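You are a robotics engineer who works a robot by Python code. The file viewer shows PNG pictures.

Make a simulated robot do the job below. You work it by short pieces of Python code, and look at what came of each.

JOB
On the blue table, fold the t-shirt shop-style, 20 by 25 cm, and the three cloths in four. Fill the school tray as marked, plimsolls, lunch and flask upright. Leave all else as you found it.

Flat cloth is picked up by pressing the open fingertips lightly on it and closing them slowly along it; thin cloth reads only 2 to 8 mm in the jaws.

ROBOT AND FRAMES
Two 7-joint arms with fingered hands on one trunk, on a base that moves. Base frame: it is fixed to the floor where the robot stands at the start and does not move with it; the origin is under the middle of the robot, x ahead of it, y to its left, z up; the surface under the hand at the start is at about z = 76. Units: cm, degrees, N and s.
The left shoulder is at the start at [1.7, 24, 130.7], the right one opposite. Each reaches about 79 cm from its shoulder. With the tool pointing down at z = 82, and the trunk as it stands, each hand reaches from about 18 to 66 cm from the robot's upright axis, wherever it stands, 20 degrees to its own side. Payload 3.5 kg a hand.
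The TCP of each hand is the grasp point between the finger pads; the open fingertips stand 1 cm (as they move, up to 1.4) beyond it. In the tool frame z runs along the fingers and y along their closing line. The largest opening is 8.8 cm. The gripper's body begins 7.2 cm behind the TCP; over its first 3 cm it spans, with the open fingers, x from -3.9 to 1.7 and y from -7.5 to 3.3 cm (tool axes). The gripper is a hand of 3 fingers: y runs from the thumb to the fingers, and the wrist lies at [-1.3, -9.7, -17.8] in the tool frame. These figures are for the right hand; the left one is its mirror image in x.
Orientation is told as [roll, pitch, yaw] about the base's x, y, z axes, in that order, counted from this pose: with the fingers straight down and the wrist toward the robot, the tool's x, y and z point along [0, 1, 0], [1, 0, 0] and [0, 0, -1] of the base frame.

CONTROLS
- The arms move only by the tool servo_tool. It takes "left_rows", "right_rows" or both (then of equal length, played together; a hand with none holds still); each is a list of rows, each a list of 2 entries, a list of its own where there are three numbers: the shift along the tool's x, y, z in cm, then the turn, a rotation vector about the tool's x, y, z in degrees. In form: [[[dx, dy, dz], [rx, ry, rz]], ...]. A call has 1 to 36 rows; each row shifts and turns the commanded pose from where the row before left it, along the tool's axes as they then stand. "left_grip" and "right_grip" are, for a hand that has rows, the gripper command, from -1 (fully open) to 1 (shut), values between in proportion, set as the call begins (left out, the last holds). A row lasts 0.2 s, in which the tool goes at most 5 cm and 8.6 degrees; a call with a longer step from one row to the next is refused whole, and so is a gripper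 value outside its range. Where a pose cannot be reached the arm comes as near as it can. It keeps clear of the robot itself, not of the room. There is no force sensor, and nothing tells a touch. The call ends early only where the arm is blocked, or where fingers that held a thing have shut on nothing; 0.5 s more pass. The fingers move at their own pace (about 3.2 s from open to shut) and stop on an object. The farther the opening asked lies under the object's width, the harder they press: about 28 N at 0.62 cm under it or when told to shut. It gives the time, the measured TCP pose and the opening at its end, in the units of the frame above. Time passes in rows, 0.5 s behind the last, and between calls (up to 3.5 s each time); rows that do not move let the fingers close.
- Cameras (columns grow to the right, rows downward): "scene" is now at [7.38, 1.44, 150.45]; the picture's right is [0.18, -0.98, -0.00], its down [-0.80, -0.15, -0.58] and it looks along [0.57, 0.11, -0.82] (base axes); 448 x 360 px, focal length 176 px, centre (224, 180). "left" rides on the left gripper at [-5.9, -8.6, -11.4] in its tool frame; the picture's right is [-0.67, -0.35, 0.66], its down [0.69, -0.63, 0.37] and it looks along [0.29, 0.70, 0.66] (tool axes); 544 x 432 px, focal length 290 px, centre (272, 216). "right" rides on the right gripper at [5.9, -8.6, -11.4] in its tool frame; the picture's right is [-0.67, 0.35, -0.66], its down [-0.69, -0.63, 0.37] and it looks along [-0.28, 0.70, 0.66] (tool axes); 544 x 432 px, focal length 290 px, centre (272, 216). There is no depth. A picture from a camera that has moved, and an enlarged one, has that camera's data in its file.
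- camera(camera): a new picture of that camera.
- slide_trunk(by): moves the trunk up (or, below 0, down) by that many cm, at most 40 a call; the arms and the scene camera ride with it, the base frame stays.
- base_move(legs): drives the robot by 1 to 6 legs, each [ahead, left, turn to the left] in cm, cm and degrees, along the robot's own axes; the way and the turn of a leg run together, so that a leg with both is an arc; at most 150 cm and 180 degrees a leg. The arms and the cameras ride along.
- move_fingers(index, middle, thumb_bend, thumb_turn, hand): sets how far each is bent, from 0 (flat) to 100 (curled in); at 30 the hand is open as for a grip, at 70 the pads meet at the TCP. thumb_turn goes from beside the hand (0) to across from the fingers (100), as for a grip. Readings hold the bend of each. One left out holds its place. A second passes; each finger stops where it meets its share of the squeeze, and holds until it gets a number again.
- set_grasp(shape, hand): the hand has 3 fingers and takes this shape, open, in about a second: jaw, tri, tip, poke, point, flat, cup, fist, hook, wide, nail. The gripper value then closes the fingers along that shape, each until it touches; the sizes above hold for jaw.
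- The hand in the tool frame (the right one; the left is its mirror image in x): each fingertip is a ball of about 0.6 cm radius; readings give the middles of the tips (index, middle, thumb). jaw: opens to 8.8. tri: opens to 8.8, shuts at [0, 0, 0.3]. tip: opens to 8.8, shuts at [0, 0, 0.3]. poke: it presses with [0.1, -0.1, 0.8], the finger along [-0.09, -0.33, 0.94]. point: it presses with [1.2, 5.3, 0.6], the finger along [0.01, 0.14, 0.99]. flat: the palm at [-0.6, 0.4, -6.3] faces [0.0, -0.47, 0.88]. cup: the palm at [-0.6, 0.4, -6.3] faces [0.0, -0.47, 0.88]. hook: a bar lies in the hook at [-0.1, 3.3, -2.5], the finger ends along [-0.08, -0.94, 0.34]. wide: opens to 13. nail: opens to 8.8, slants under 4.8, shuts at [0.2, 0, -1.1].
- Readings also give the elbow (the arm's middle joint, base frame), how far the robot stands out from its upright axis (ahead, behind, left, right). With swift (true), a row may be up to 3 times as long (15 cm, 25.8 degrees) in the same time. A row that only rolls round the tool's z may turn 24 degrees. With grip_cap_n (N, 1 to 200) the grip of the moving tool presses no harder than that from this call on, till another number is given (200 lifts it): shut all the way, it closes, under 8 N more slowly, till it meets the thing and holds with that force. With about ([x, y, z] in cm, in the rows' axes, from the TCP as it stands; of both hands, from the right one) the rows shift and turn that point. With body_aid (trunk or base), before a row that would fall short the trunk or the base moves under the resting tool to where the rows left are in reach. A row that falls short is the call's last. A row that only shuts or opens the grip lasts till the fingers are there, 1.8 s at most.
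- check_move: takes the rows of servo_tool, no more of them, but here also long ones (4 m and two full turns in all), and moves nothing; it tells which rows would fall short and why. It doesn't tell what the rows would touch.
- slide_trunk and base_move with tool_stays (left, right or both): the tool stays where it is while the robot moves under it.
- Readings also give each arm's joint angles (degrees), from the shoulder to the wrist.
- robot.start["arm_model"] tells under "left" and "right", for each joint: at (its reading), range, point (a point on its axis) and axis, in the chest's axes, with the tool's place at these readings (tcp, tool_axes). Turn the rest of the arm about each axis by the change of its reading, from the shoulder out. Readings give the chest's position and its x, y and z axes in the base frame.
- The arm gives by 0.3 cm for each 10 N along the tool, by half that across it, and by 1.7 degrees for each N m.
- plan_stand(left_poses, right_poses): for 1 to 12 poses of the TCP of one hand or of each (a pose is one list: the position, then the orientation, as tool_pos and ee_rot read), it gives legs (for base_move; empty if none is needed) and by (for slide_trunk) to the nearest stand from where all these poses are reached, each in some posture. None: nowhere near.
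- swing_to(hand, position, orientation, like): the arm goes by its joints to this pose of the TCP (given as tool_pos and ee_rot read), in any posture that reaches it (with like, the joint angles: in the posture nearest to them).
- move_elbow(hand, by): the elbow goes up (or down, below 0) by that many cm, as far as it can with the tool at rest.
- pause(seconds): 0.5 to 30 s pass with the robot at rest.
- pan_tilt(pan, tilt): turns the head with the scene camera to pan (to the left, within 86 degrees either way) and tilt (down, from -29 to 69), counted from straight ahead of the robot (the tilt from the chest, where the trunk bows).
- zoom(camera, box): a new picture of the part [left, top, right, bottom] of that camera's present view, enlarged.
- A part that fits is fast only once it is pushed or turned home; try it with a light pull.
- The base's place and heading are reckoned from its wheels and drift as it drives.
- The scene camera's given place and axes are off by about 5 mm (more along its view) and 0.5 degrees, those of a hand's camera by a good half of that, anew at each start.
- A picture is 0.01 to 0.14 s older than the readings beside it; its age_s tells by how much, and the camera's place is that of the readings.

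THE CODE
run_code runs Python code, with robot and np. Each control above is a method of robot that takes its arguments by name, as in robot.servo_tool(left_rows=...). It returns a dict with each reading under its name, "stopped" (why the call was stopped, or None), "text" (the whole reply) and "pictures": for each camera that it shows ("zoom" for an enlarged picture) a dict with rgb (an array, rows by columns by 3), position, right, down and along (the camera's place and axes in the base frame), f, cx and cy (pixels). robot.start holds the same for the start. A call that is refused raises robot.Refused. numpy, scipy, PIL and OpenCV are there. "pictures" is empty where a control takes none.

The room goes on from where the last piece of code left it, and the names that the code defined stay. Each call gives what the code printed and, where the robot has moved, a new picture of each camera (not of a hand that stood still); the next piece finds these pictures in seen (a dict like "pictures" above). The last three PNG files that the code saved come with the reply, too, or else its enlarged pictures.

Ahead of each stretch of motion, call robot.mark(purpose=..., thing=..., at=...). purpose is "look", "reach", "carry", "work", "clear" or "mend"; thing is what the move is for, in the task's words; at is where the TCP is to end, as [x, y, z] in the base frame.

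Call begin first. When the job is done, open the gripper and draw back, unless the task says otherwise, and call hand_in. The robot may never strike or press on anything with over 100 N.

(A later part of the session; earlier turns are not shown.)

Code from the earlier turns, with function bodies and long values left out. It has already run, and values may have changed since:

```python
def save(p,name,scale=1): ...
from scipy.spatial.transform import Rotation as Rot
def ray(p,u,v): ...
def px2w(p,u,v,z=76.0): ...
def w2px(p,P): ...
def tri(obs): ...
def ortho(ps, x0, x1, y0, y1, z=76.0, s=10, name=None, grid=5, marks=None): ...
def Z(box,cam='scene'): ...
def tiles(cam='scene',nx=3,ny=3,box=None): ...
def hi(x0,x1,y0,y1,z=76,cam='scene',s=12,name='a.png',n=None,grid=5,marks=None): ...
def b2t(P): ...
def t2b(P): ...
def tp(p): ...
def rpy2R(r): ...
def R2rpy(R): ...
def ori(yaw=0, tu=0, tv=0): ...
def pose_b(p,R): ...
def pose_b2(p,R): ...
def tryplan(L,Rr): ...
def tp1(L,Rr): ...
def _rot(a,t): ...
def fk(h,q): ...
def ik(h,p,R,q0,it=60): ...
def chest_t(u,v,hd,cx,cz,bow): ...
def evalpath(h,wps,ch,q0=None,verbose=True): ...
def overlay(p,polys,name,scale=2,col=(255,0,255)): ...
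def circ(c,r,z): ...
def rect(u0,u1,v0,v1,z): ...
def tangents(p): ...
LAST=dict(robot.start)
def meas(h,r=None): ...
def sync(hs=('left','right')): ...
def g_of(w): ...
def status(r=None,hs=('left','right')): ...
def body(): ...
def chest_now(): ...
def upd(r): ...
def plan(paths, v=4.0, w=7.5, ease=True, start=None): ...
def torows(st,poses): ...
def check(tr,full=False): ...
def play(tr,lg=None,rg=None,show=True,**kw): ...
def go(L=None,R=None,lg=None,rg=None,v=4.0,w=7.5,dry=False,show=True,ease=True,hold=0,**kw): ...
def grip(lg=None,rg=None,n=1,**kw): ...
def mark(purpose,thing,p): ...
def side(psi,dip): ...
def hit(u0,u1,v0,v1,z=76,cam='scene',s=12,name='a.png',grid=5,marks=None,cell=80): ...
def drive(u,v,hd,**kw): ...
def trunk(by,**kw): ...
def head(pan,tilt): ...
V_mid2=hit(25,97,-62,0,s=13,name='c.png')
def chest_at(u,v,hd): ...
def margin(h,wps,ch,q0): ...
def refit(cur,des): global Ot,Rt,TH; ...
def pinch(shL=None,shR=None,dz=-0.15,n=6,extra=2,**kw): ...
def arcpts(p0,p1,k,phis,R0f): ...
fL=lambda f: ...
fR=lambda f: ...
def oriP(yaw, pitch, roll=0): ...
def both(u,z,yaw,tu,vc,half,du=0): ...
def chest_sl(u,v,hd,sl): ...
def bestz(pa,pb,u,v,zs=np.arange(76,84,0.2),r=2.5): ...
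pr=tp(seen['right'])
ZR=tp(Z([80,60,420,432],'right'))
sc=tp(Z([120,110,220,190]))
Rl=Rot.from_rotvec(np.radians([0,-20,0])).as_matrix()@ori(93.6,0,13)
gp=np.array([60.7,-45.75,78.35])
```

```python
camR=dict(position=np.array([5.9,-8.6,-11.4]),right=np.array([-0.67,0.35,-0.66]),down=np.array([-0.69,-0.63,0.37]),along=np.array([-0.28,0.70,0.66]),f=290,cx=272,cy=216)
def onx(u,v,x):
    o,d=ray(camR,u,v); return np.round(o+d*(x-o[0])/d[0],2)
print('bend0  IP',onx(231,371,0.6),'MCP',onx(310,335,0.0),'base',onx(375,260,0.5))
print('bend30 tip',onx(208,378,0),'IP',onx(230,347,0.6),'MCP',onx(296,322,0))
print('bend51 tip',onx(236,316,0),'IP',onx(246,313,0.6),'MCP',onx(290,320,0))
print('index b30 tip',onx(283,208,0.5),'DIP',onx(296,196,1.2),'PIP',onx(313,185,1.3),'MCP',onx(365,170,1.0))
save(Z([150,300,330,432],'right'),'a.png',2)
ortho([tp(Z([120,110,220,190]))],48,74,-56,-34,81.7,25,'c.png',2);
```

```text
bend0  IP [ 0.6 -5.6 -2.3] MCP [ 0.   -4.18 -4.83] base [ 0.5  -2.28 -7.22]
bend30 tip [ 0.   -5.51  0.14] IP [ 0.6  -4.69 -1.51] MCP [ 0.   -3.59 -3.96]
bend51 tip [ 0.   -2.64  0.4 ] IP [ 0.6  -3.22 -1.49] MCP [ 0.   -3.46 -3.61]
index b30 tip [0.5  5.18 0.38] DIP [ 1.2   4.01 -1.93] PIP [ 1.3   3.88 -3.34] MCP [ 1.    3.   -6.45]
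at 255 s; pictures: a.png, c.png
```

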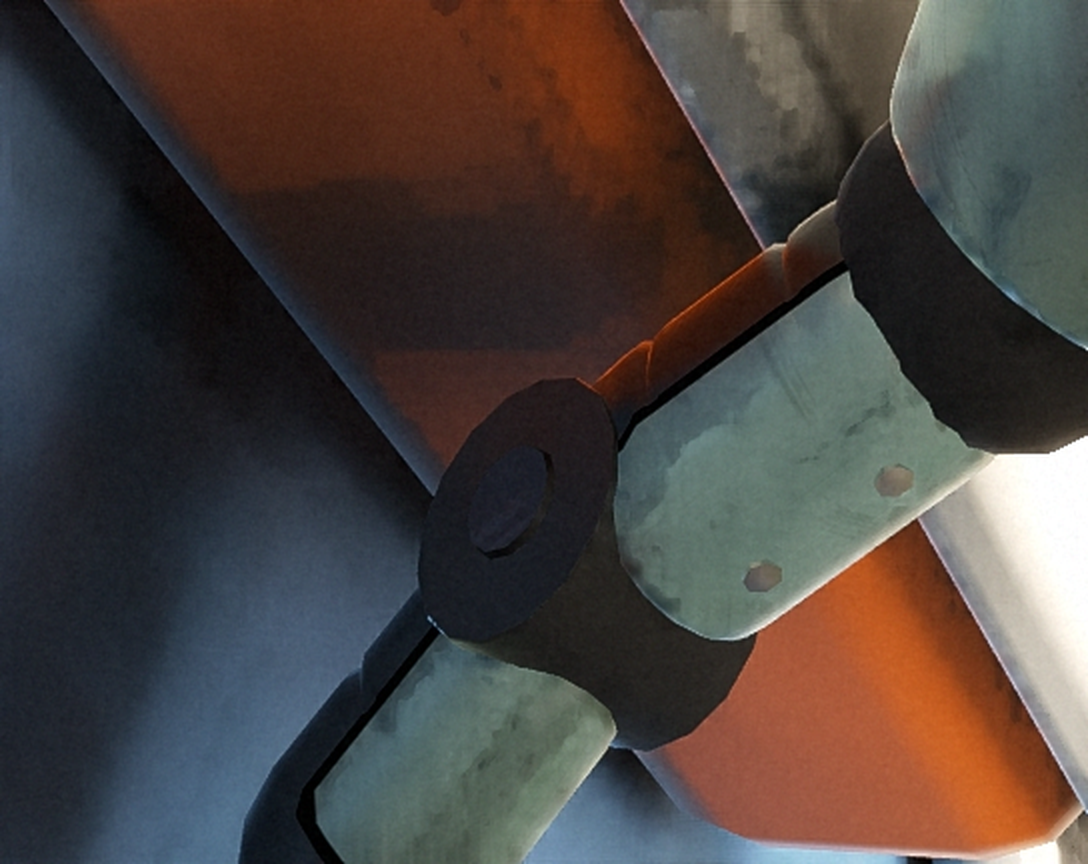

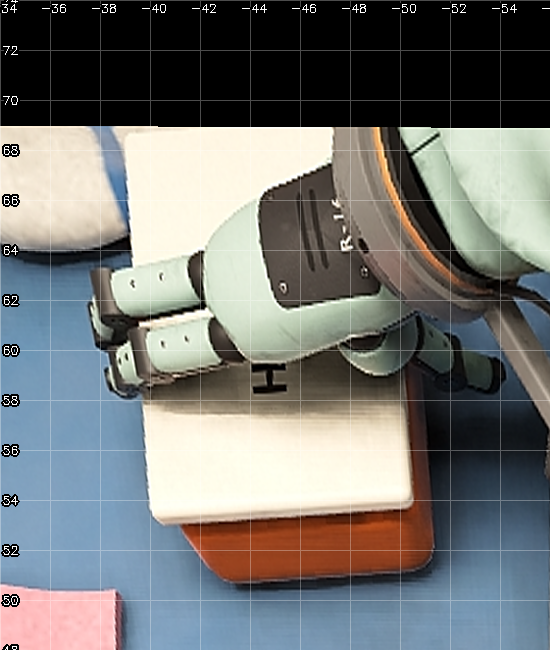

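```python
Rl=Rot.from_rotvec(np.radians([0,-20,0])).as_matrix()@ori(93.6,0,-2)
gp=np.array([60.8,-45.55,80.15])
go(R=[([60.7,-45.6,80.0],Rot.from_rotvec(np.radians([0,-20,0])).as_matrix()@ori(93.6,0,7)),(gp,Rl)],rg=-1,v=0.8,w=3)
grip(rg=1,n=3,grip_cap_n=25)
save(Z([290,0,544,110],'left'),'b.png',2);save(Z([80,60,420,432],'right'),'a.png',2)
```

```text
right p [ 60.69 -45.47  80.16] dev [-0.11  0.08  0.01] rdev 0.2 w 12.99 q [ 84  -3 -63  41  87 -54 -31] elb [ 39 -77 102]
    tips [[59.43, -38.35, 80.91], [60.83, -38.32, 81.25], [60.58, -52.5, 81.77]] bend [12.0, 15.0, 0.0, 100.0]
right p [ 60.72 -45.49  80.19] dev [-0.08  0.06  0.04] rdev 0.4 w 10.96 q [ 84  -3 -62  41  87 -54 -32] elb [ 39 -77 102]
    tips [[59.9, -39.5, 80.35], [61.17, -39.5, 80.36], [60.85, -50.92, 80.52]] bend [24.0, 24.0, 0.0, 100.0]
at 263 s; pictures: scene, right, b.png, a.png
```

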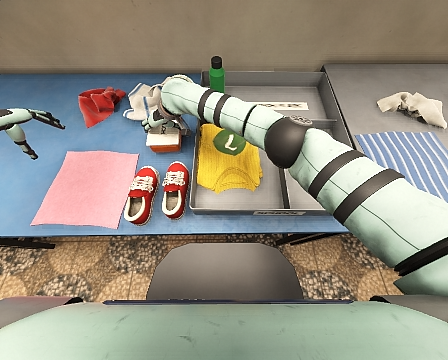

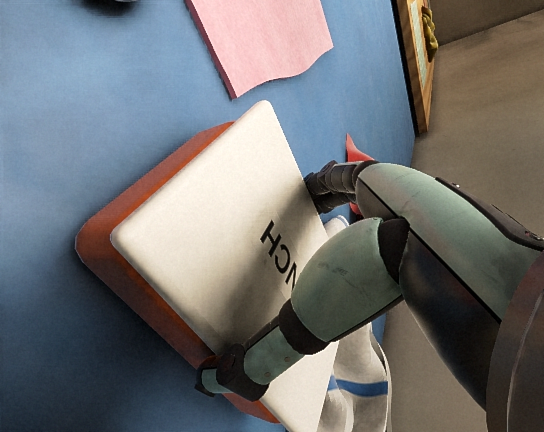

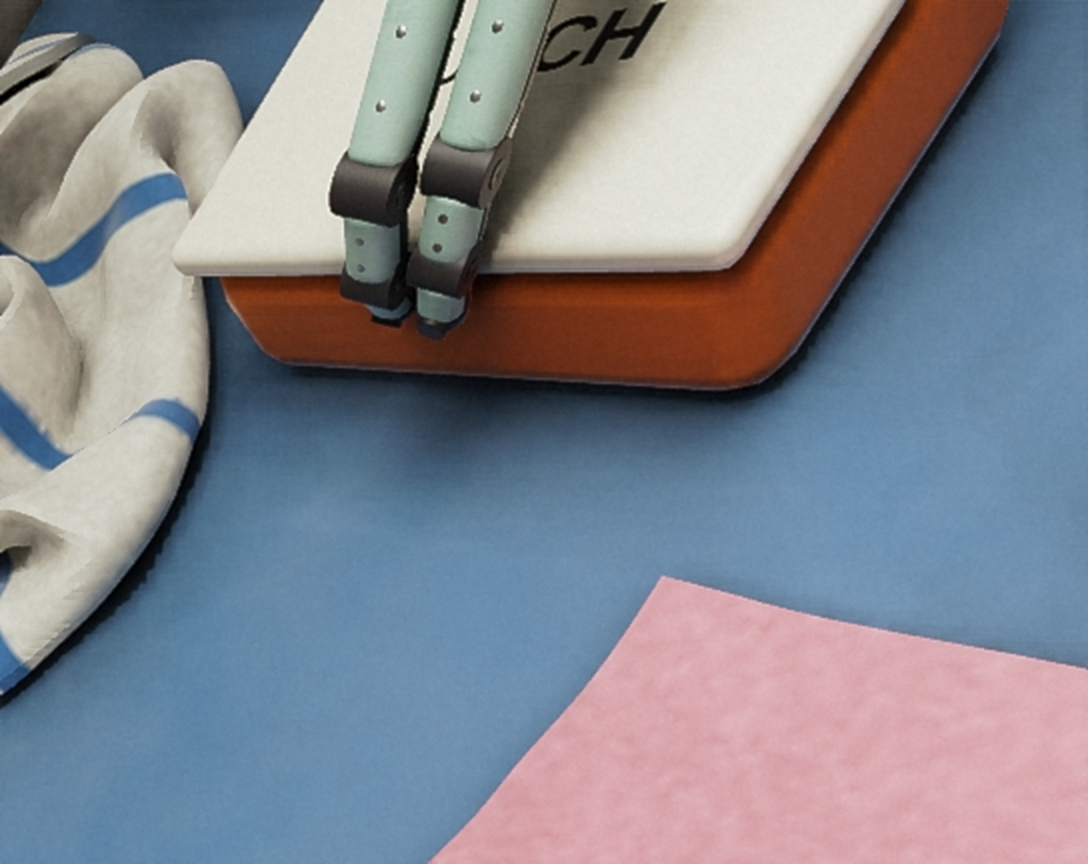

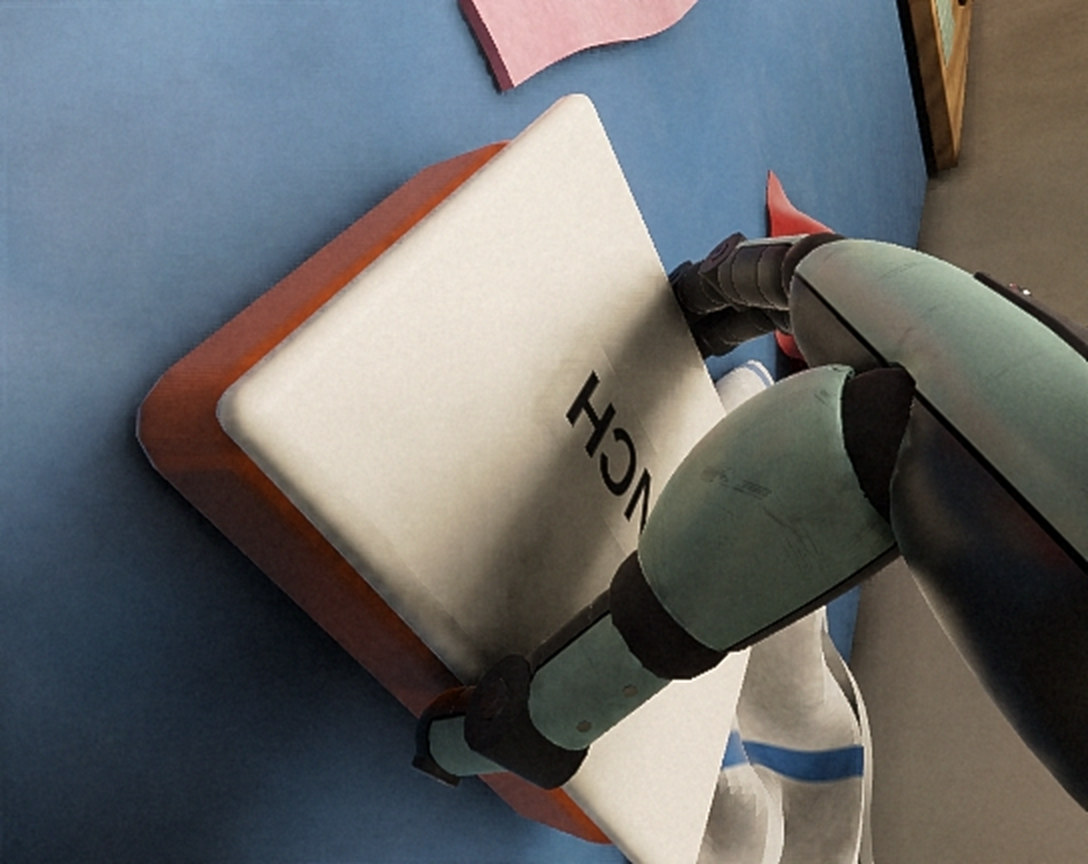

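```python
mark('carry','lunch',[73.2,-74.5,80.5])
go(R=[(gp+[0,0,2.5],Rl)],v=1.0,hold=2)
save(Z([290,0,544,110],'left'),'b.png',2)
```

```text
right p [ 60.68 -45.54  82.61] dev [-0.12  0.01 -0.04] rdev 0.2 w 10.75 q [ 89   1 -68  46  92 -54 -27] elb [ 40 -78 104]
    tips [[59.72, -39.66, 82.57], [61.25, -39.71, 82.8], [60.94, -50.96, 82.93]] bend [25.0, 25.0, 10.0, 100.0]
at 265 s; pictures: scene, right, b.png
```

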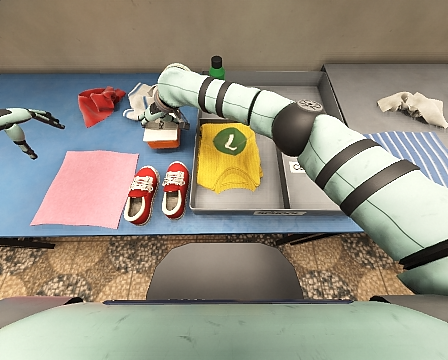

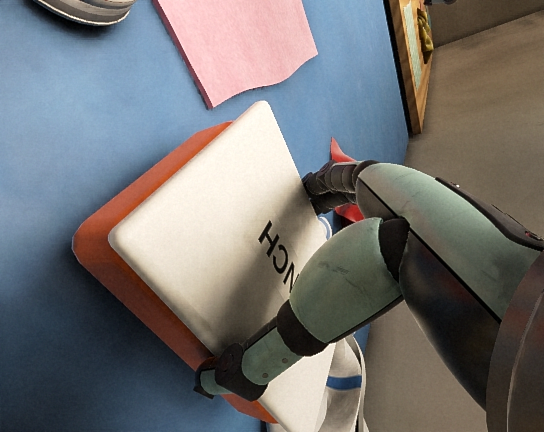

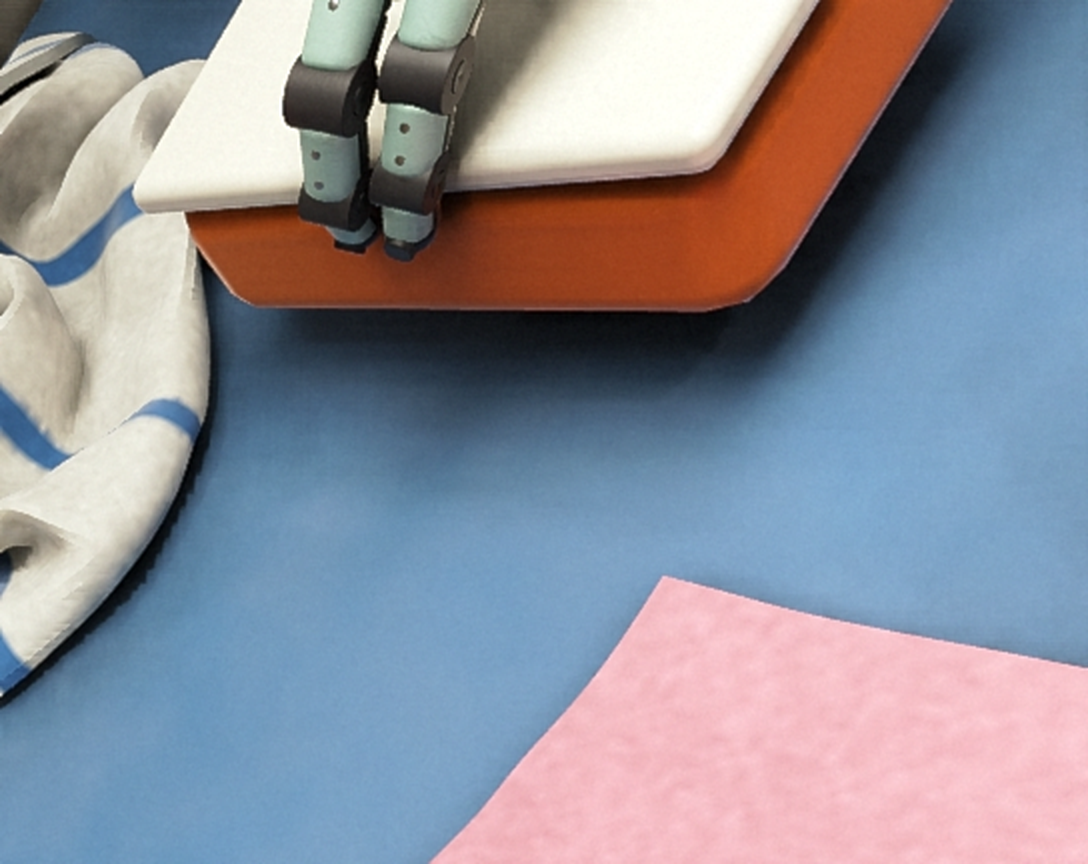

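```python
Rz=lambda a: Rot.from_euler('z',a,degrees=True).as_matrix()
tp_=np.array([73.1,-74.3,80.45])
wp=[([60,-47,88.5],Rz(-4)@Rl),([60,-62,89.5],Rz(-45)@Rl),([68,-74,89],Rz(-88)@Rl),(tp_+[0,0,6],Rz(-94.3)@Rl),(tp_+[0,0,1.5],Rz(-94.3)@Rl)]
go(R=wp,v=[3,3.5,3.5,2.5,2],w=6.5)
save(Z([195,60,300,150]),'a.png',2)
```

```text
right p [ 73.06 -74.3   81.83] dev [-0.04  0.   -0.12] rdev 0.3 w 10.85 q [ 89  19 -79  46  71 -82  74] elb [ 42 -87 106]
    tips [[79.09, -73.66, 81.88], [79.0, -75.23, 81.95], [67.77, -74.0, 82.24]] bend [24.0, 24.0, 1.0, 100.0]
at 272 s; pictures: scene, right, a.png
```

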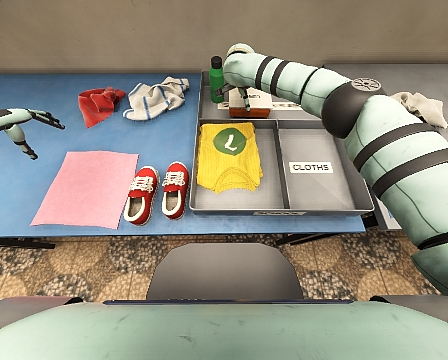

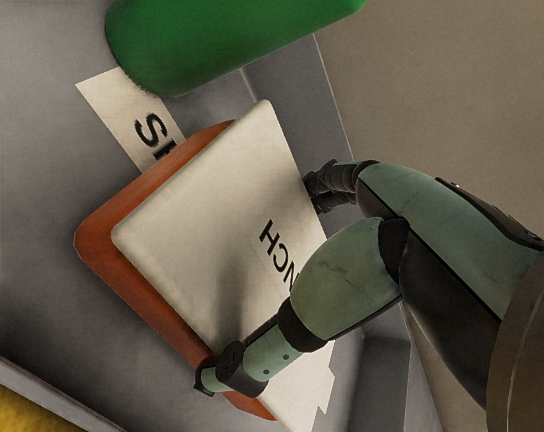

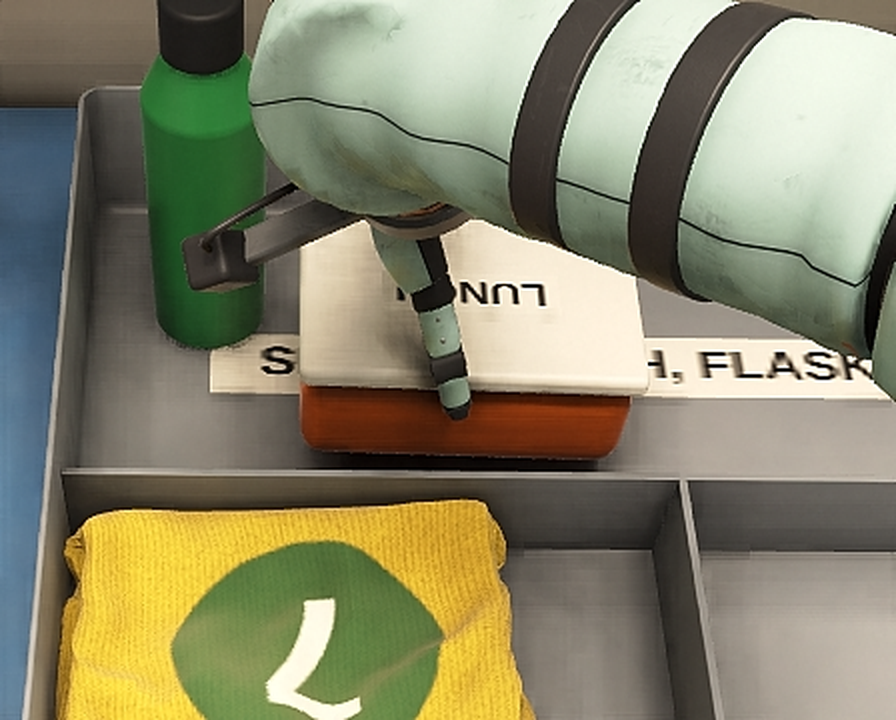

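```python
Rq=Rz(-94.3)@Rl
go(R=[(tp_,Rq)],v=0.7)
mark('clear','lunch',[66,-72,90])
grip(rg=-1,n=2,show=False)
go(R=[(tp_+[0,0.5,4.5],Rq),([60,-70,92],ori(45,10,0))],v=[2,3.5])
upd(robot.set_grasp(shape='jaw',hand='right'))
S8=hit(24,54,-58,-32,z=81.5,s=25,name='a.png',grid=2)
ortho(V_mid2,24,54,-58,-32,81.5,25,'b.png',2)
a=[t for t in S8[1:]]; 
def bestz2(A,B,u,v,zs=np.arange(76,86,0.2),r=1.5):
    s=[]
    for z in zs:
        X=ortho(A,u-r,u+r,v-r,v+r,z,10,None,0).astype(float);Y=ortho(B,u-r,u+r,v-r,v+r,z,10,None,0).astype(float)
        X-=X.mean((0,1));Y-=Y.mean((0,1)); s.append((X*Y).sum()/np.sqrt((X*X).sum()*(Y*Y).sum()+1e-9))
    i=int(np.argmax(s)); return round(float(zs[i]),1),round(float(s[i]),2)
for u,v in [(30,-41),(33,-38.5),(33,-43.3),(36,-41),(39,-41),(42,-41),(32,-51),(35,-53.5),(38,-51)]: print(u,v,bestz2(S8,V_mid2,u,v))
```

```text
right p [ 73.1  -74.27  80.57] dev [-0.    0.03  0.12] rdev 0.4 w 10.85 q [ 88  17 -80  43  69 -79  73] elb [ 42 -86 105]
    tips [[79.19, -73.86, 80.7], [79.03, -75.19, 80.73], [67.95, -74.12, 80.94]] bend [23.0, 24.0, 1.0, 100.0]
right p [ 60.03 -70.01  91.9 ] dev [ 0.03 -0.01 -0.1 ] rdev 0.1 w 12.88 q [ 85  52 -70 106  72 -61  51] elb [  39 -104  110]
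    tips [[64.26, -64.74, 93.85], [65.41, -65.63, 94.05], [54.85, -75.03, 92.24]] bend [13.0, 15.0, 0.0, 100.0]
30 -41 (83.0, 0.36)
33 -38.5 (77.2, 0.48)
33 -43.3 (81.8, 0.59)
36 -41 (81.8, 0.65)
39 -41 (79.2, 0.51)
42 -41 (82.6, 0.36)
32 -51 (83.4, 0.35)
35 -53.5 (81.8, 0.77)
38 -51 (81.8, 0.49)
at 281 s; pictures: scene, right, a.png, b.png
```

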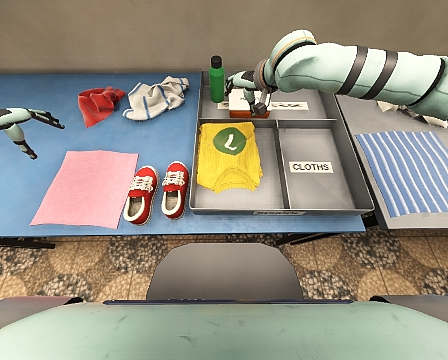

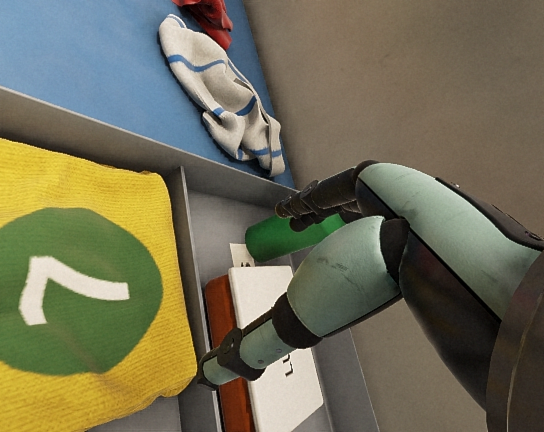

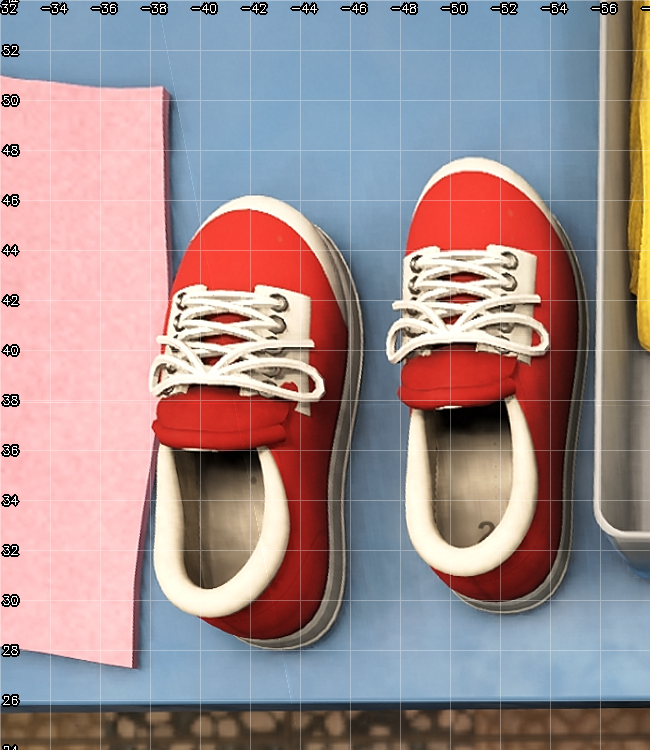

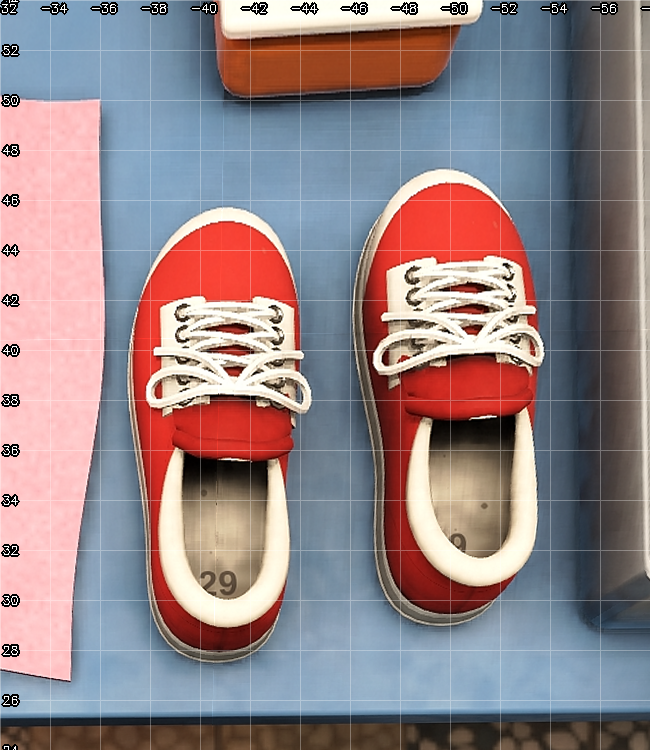

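```python
def shoeR(yaw,tilt,roll): return Rz(yaw-90)@Rot.from_rotvec(np.radians([0,-tilt,0])).as_matrix()@ori(90,0,roll)
for tilt,roll in [(28,-8),(22,-8),(33,-5)]:
    for pk,yw,pv in [([35.3,-40.9,80.3],89,-87.6),([36.8,-50.8,80.3],91.5,-97.0)]:
        R=shoeR(yw,tilt,roll);R2=shoeR(89.5,tilt,roll);pk=np.array(pk)
        wp=[(pk+[3,-3,9],R),(pk,R),(pk+[2,0,9],R),([60,-75,90],R2),([72.6,pv,88],R2),([72.6,pv,80.6],R2)]
        print(tilt,roll,pv,end=' '); tr=plan({'right':wp}); 
        if check(tr): print('ok')
```

```text
28 -8 -87.6 ok
28 -8 -97.0 ok
22 -8 -87.6 ok
22 -8 -97.0 ok
33 -5 -87.6 ok
33 -5 -97.0 ok
at 284 s; pictures: scene
```

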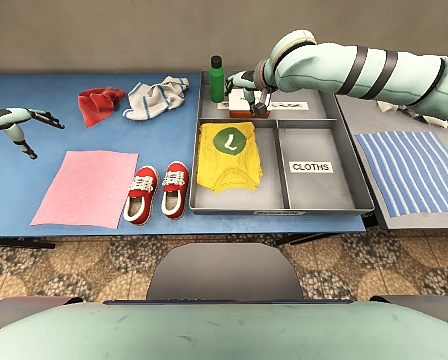

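```python
import inspect
status()
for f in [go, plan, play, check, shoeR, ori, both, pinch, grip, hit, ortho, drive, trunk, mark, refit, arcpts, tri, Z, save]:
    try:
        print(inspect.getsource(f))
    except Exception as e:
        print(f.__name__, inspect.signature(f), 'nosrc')
p=robot.camera(camera='scene')['pictures']['scene']
save(p,'a.png',2)
```

```text
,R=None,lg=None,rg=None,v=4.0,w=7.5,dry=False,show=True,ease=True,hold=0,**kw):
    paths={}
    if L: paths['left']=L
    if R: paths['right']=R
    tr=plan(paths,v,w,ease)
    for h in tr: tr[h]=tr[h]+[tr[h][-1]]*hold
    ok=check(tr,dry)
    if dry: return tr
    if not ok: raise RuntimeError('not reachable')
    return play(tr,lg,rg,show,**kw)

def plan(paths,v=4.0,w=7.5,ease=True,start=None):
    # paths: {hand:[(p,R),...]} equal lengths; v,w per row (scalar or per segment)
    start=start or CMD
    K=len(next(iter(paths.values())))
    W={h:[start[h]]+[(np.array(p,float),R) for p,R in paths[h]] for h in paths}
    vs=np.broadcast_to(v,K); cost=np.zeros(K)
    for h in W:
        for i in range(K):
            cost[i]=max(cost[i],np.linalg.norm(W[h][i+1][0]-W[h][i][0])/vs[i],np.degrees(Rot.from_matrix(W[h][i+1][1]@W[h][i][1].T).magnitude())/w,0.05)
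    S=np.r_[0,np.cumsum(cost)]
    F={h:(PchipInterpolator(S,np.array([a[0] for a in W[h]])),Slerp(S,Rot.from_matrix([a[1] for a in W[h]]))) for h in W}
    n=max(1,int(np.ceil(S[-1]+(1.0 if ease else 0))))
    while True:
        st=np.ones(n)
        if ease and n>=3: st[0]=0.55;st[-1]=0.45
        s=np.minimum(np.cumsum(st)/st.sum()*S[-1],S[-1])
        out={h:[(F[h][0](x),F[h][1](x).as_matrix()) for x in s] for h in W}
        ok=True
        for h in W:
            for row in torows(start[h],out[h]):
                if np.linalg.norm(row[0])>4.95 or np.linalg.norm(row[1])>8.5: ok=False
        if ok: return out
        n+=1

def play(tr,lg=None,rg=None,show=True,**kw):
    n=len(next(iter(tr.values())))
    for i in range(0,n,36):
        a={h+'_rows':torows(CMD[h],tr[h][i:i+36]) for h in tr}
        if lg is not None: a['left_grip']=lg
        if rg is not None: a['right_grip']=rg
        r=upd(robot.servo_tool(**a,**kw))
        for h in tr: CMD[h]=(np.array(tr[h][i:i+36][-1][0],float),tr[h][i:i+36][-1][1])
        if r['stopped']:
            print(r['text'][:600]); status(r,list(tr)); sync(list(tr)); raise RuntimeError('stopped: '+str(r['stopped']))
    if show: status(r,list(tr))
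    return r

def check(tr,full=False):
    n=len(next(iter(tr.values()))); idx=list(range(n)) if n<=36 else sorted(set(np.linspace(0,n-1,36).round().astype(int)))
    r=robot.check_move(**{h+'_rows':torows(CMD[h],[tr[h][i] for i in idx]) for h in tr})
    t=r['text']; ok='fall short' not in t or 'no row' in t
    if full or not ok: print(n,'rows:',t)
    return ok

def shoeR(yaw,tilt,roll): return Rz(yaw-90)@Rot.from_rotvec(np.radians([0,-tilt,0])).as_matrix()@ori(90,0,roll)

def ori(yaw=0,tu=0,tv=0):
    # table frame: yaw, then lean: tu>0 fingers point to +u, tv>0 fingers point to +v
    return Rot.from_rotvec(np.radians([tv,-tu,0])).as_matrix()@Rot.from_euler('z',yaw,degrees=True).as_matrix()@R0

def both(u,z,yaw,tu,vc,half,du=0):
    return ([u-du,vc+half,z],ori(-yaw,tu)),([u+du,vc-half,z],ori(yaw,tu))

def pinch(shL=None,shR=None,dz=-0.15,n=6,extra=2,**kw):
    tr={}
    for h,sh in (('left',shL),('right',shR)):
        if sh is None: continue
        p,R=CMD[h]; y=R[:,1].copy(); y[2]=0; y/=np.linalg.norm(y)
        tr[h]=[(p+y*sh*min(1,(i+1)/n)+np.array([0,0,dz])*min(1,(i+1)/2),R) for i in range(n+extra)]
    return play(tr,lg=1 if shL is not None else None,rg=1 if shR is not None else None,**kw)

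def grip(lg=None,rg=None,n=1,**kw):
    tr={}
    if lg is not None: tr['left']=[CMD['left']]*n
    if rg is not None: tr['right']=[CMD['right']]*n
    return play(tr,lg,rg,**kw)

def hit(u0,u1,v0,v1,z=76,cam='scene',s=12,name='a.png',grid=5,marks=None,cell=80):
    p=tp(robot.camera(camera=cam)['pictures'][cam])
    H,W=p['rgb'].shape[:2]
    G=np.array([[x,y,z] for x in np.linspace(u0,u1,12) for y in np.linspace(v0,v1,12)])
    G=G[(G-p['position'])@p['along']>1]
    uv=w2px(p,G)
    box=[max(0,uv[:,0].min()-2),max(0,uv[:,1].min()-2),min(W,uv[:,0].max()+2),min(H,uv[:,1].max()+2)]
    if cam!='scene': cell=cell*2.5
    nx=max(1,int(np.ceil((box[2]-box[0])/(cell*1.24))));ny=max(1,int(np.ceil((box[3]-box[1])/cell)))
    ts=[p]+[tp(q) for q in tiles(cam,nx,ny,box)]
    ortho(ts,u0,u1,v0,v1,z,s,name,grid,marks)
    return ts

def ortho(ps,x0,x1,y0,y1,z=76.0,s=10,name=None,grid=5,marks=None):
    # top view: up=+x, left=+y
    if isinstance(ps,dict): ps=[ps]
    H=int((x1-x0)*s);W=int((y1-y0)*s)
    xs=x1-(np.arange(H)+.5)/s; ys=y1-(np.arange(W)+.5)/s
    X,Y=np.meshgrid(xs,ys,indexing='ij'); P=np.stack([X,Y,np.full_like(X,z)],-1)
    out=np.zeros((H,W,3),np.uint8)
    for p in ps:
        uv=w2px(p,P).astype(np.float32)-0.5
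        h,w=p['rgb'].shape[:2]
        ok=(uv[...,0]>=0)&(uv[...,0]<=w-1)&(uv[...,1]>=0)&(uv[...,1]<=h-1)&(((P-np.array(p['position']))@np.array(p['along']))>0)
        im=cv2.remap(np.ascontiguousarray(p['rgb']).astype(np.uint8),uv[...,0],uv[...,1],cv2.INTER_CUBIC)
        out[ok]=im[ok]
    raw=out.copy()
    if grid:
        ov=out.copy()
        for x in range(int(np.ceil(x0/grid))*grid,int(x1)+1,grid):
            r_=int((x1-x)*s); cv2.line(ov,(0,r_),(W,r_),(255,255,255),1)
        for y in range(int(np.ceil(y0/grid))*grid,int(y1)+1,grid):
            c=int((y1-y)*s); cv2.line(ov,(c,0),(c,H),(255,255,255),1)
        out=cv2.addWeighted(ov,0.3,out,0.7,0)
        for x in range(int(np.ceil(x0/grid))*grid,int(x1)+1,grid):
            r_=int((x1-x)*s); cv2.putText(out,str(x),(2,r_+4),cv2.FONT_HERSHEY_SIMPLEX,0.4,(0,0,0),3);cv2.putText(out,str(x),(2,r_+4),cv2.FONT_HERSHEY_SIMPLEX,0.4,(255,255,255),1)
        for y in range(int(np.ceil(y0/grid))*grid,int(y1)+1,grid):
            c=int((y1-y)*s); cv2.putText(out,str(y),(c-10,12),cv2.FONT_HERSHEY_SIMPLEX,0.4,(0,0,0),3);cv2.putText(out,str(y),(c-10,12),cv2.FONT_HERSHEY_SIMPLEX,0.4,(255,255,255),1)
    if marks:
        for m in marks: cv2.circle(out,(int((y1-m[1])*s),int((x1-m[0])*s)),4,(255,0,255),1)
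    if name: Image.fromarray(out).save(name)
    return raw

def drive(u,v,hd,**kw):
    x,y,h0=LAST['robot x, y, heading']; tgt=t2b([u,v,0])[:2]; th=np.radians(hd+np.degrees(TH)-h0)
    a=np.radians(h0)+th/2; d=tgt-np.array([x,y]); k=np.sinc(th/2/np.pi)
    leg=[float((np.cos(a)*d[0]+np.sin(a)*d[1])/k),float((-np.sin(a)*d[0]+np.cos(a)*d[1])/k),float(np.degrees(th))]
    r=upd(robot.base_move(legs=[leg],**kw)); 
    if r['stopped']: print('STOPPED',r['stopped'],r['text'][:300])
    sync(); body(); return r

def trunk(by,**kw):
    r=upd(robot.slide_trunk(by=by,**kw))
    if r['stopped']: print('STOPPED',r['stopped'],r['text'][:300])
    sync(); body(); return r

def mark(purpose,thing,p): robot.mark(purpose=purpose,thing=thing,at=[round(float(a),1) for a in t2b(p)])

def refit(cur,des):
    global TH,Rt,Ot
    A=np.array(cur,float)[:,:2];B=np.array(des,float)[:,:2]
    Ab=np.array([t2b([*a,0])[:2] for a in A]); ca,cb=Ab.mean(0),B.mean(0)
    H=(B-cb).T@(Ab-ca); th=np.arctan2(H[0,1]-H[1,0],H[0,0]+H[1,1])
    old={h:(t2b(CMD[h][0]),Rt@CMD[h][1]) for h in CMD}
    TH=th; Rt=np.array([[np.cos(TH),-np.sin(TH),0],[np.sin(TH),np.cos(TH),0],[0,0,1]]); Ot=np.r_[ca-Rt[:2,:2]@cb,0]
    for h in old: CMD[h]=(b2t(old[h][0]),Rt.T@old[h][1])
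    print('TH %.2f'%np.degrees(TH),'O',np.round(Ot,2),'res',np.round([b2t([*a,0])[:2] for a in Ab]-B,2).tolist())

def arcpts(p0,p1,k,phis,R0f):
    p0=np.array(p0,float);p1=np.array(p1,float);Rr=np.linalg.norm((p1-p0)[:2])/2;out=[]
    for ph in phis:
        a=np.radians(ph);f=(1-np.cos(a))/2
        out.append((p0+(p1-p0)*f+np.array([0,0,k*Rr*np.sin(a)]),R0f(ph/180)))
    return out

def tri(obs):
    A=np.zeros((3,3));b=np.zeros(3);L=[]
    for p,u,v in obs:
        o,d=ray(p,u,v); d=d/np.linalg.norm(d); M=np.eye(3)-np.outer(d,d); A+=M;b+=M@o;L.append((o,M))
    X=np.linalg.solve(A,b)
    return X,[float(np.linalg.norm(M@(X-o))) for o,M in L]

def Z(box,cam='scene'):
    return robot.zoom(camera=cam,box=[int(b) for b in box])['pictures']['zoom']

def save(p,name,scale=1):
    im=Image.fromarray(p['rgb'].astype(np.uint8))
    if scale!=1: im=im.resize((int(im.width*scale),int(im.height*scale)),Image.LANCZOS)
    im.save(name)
at 286 s; pictures: a.png
```

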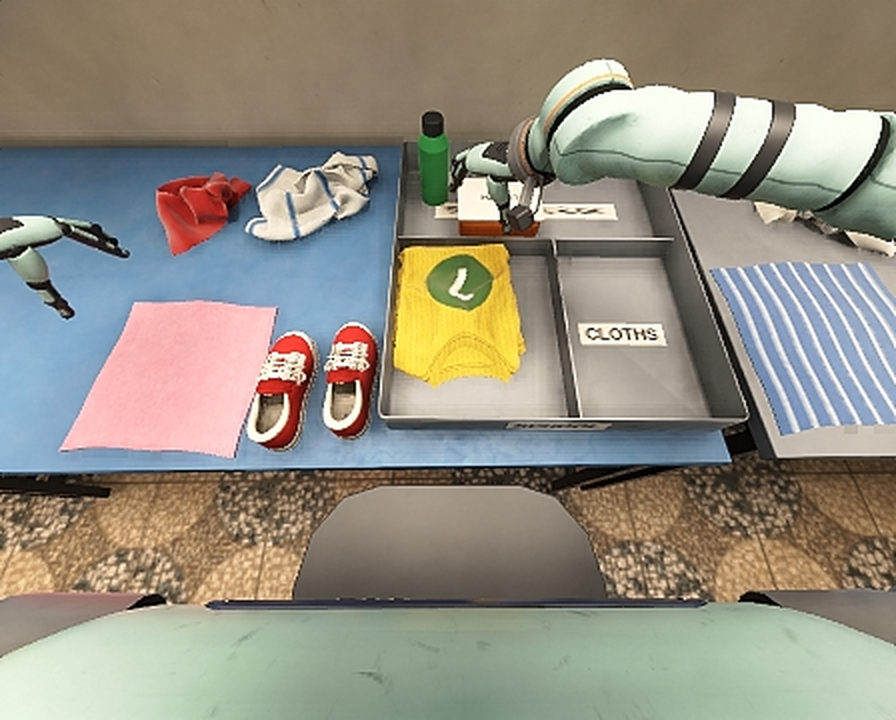

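```python
status()
ts=hit(25,55,-60,-30,z=82,s=24,name='a.png')
save(Z([115,150,205,230]),'b.png')
ts2=hit(60,92,-108,-52,z=76.5,s=16,name='c.png')
```

```text
left p [ 48.15 -20.11  90.93] dev [ 0.15 -0.11 -0.07] rdev 0.3 w 8.13 q [ 69 116 -82 115 112 -30   4] elb [ 13 -13 121]
    tips [[52.65, -21.87, 90.61], [53.21, -20.62, 90.51], [43.19, -18.79, 90.86]] bend [31.0, 30.0, 35.0, 97.0]
right p [ 60.02 -70.    91.91] dev [ 0.02  0.   -0.09] rdev 0.2 w 8.8 q [ 85  52 -70 106  72 -61  51] elb [  39 -104  110]
    tips [[63.2, -66.11, 92.3], [64.28, -67.11, 92.34], [56.39, -73.58, 91.03]] bend [30.0, 29.0, 27.0, 98.0]
at 289 s; pictures: a.png, b.png, c.png
```

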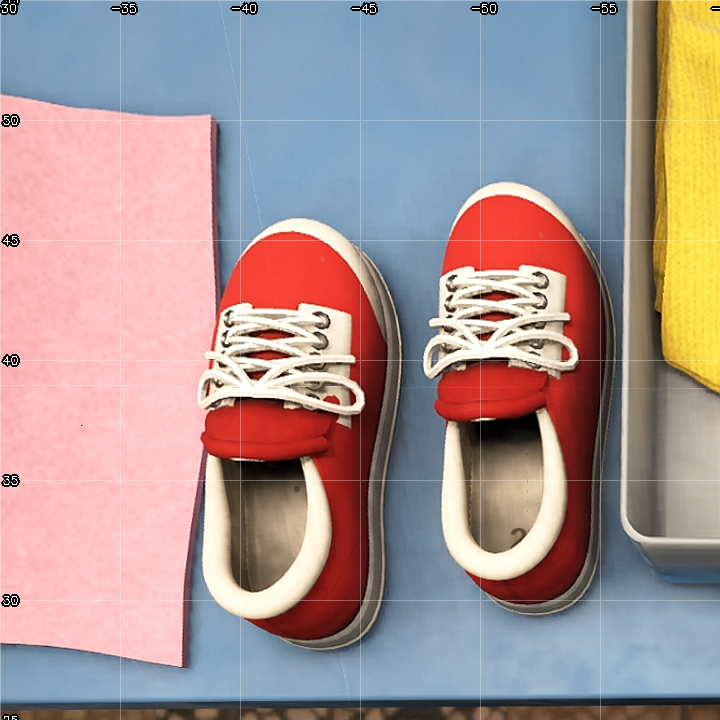

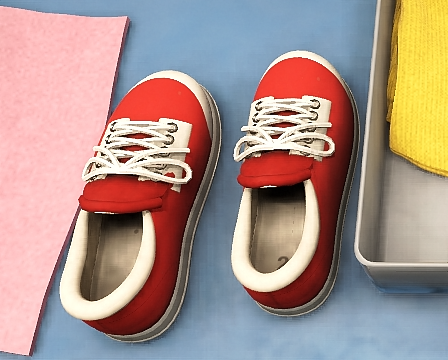

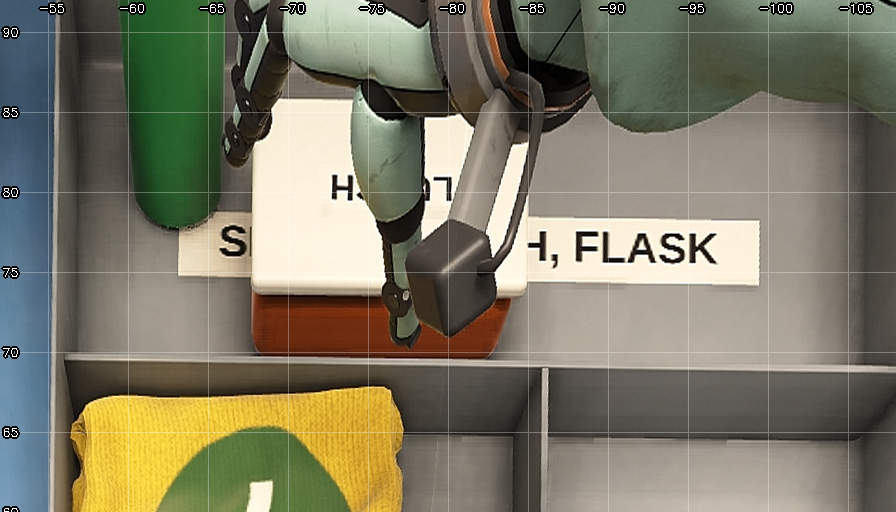

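```python
Rs=shoeR(89,22,-8)
pk=np.array([35.5,-41.0,80.3])
hov=pk-Rs[:,2]*6.5
print(hov, Rs.round(2))
mark('reach','left plimsoll',pk)
path=[([45,-55,92],shoeR(70,17,-5)),(hov,Rs)]
go(R=path,dry=True)
r=go(R=path,rg=g_of(7.7),grip_cap_n=22)
save(robot.camera(camera='right')['pictures']['right'],'a.png',1.5)
```

```text
[ 33.10490897 -40.05343057  86.26804367] [[-0.93  0.07  0.37]
 [ 0.02  0.99 -0.15]
 [-0.37 -0.13 -0.92]]
12 rows: every row is in reach
right fingertips at the last pose, as now bent (base frame): [[38.3, -28.1, 85.3], [39.6, -27.8, 85.7], [40.1, -37.7, 86.8]]
right p [ 32.95 -40.1   86.25] dev [-0.16 -0.05 -0.02] rdev 0.2 w 7.48 q [105  -6 -85  94  73 -78  59] elb [ 38 -73 110]
    tips [[32.85, -35.78, 85.16], [34.26, -35.79, 85.74], [32.78, -44.62, 86.62]] bend [35.0, 35.0, 37.0, 98.0]
at 292 s; pictures: scene, right, a.png
```

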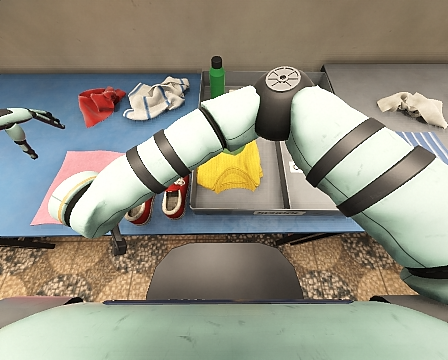

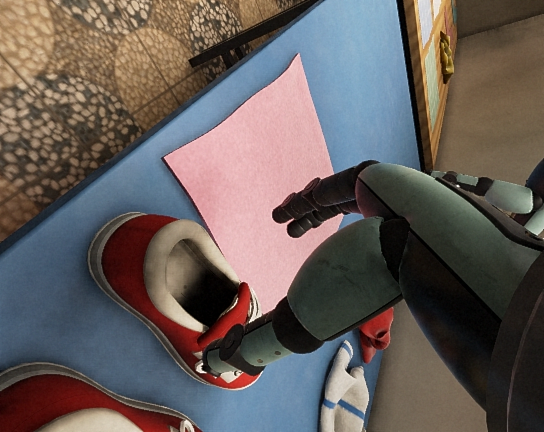

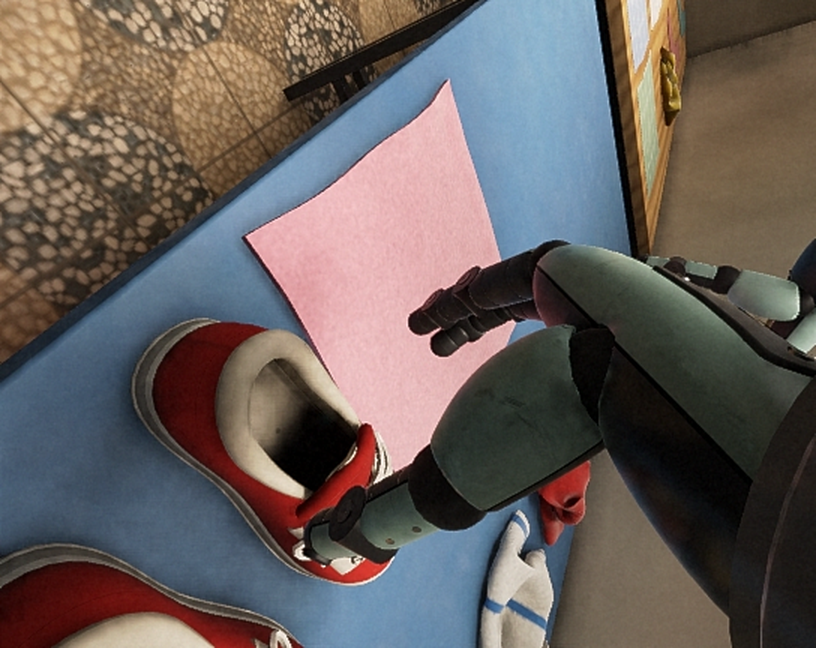

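```python
p=tp(robot.camera(camera='right')['pictures']['right'])
print(np.round(p['position'],1))
ortho(p,25,47,-55,-33,z=82,s=30,name='a.png',grid=1)
ortho(p,25,47,-55,-33,z=76.5,s=30,name='b.png',grid=1)
```

```text
[ 22.7 -46.8  95.6]
at 294 s; pictures: a.png, b.png
```

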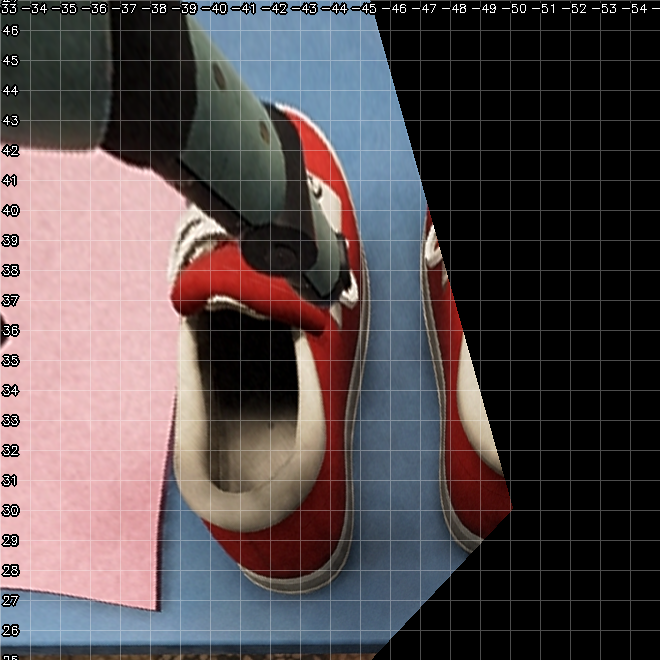

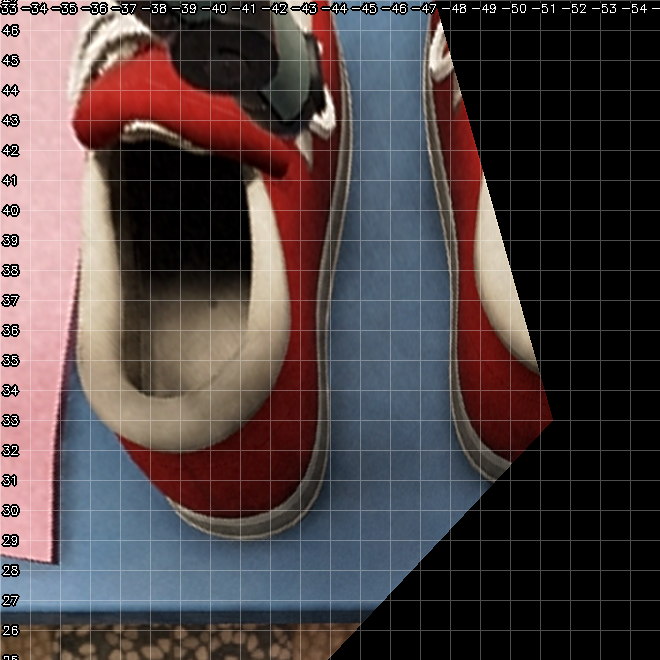

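```python
pk=np.array([35.6,-41.1,80.2])
go(R=[(pk,Rs)],v=3)
r=grip(rg=1,n=1,grip_cap_n=22)
r=grip(rg=1,n=1)
save(robot.camera(camera='right')['pictures']['right'],'a.png',1.5)
```

```text
right p [ 35.46 -41.14  80.17] dev [-0.14 -0.04 -0.03] rdev 0.1 w 7.48 q [100  -6 -92  90  64 -70  56] elb [ 39 -74 107]
    tips [[35.36, -36.82, 79.09], [36.77, -36.83, 79.67], [35.29, -45.66, 80.53]] bend [35.0, 35.0, 37.0, 98.0]
right p [ 35.46 -41.13  80.18] dev [-0.14 -0.03 -0.02] rdev 0.1 w 4.16 q [100  -6 -92  90  64 -70  56] elb [ 39 -74 107]
    tips [[35.35, -38.31, 79.36], [36.63, -38.21, 79.8], [35.27, -43.58, 80.26]] bend [49.0, 48.0, 53.0, 100.0]
right p [ 35.44 -41.13  80.18] dev [-0.16 -0.03 -0.02] rdev 0.1 w 3.29 q [100  -6 -92  90  64 -70  56] elb [ 39 -74 107]
    tips [[35.29, -38.9, 79.42], [36.59, -38.71, 79.99], [35.24, -43.13, 80.19]] bend [54.0, 53.0, 56.0, 100.0]
at 300 s; pictures: scene, right, a.png
```

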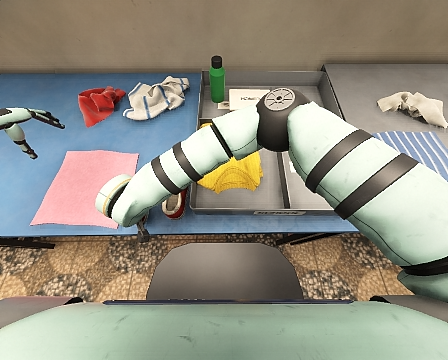

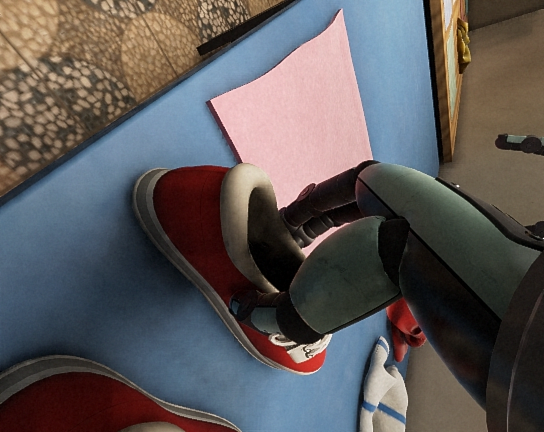

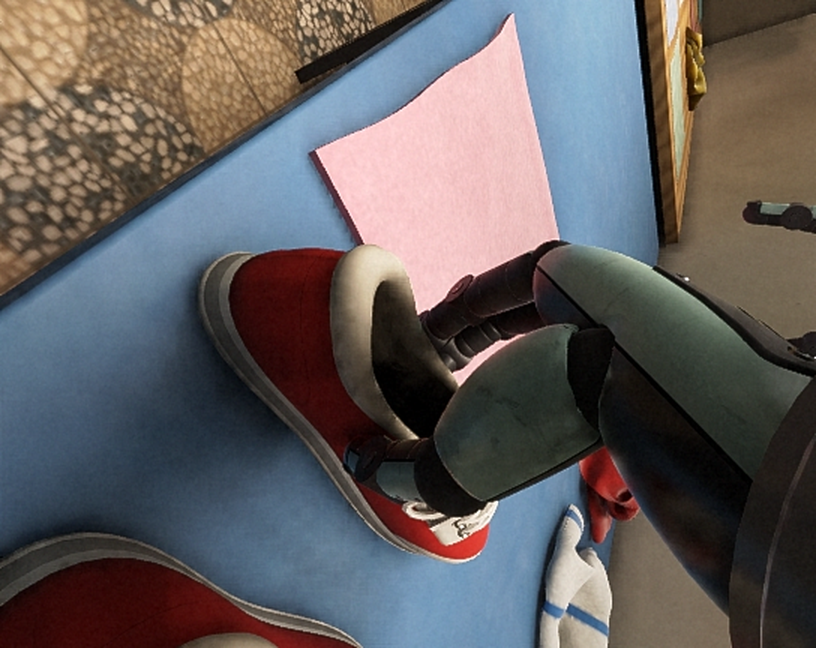

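```python
mark('carry','left plimsoll',[72.6,-87.6,80.6])
r=go(R=[(pk+[0,0,4],Rs),(pk+[1.5,-1,10],Rs)],v=2.5)
save(robot.camera(camera='right')['pictures']['right'],'a.png',1.5)
save(Z([90,130,230,240]),'b.png',2)
```

```text
right p [ 36.95 -42.15  90.26] dev [-0.15 -0.05  0.06] rdev 0.2 w 3.16 q [109   2 -82  97  78 -76  53] elb [ 40 -76 114]
    tips [[36.75, -40.1, 89.5], [38.06, -39.84, 90.01], [36.95, -44.06, 90.33]] bend [55.0, 54.0, 56.0, 100.0]
at 302 s; pictures: scene, right, a.png, b.png
```

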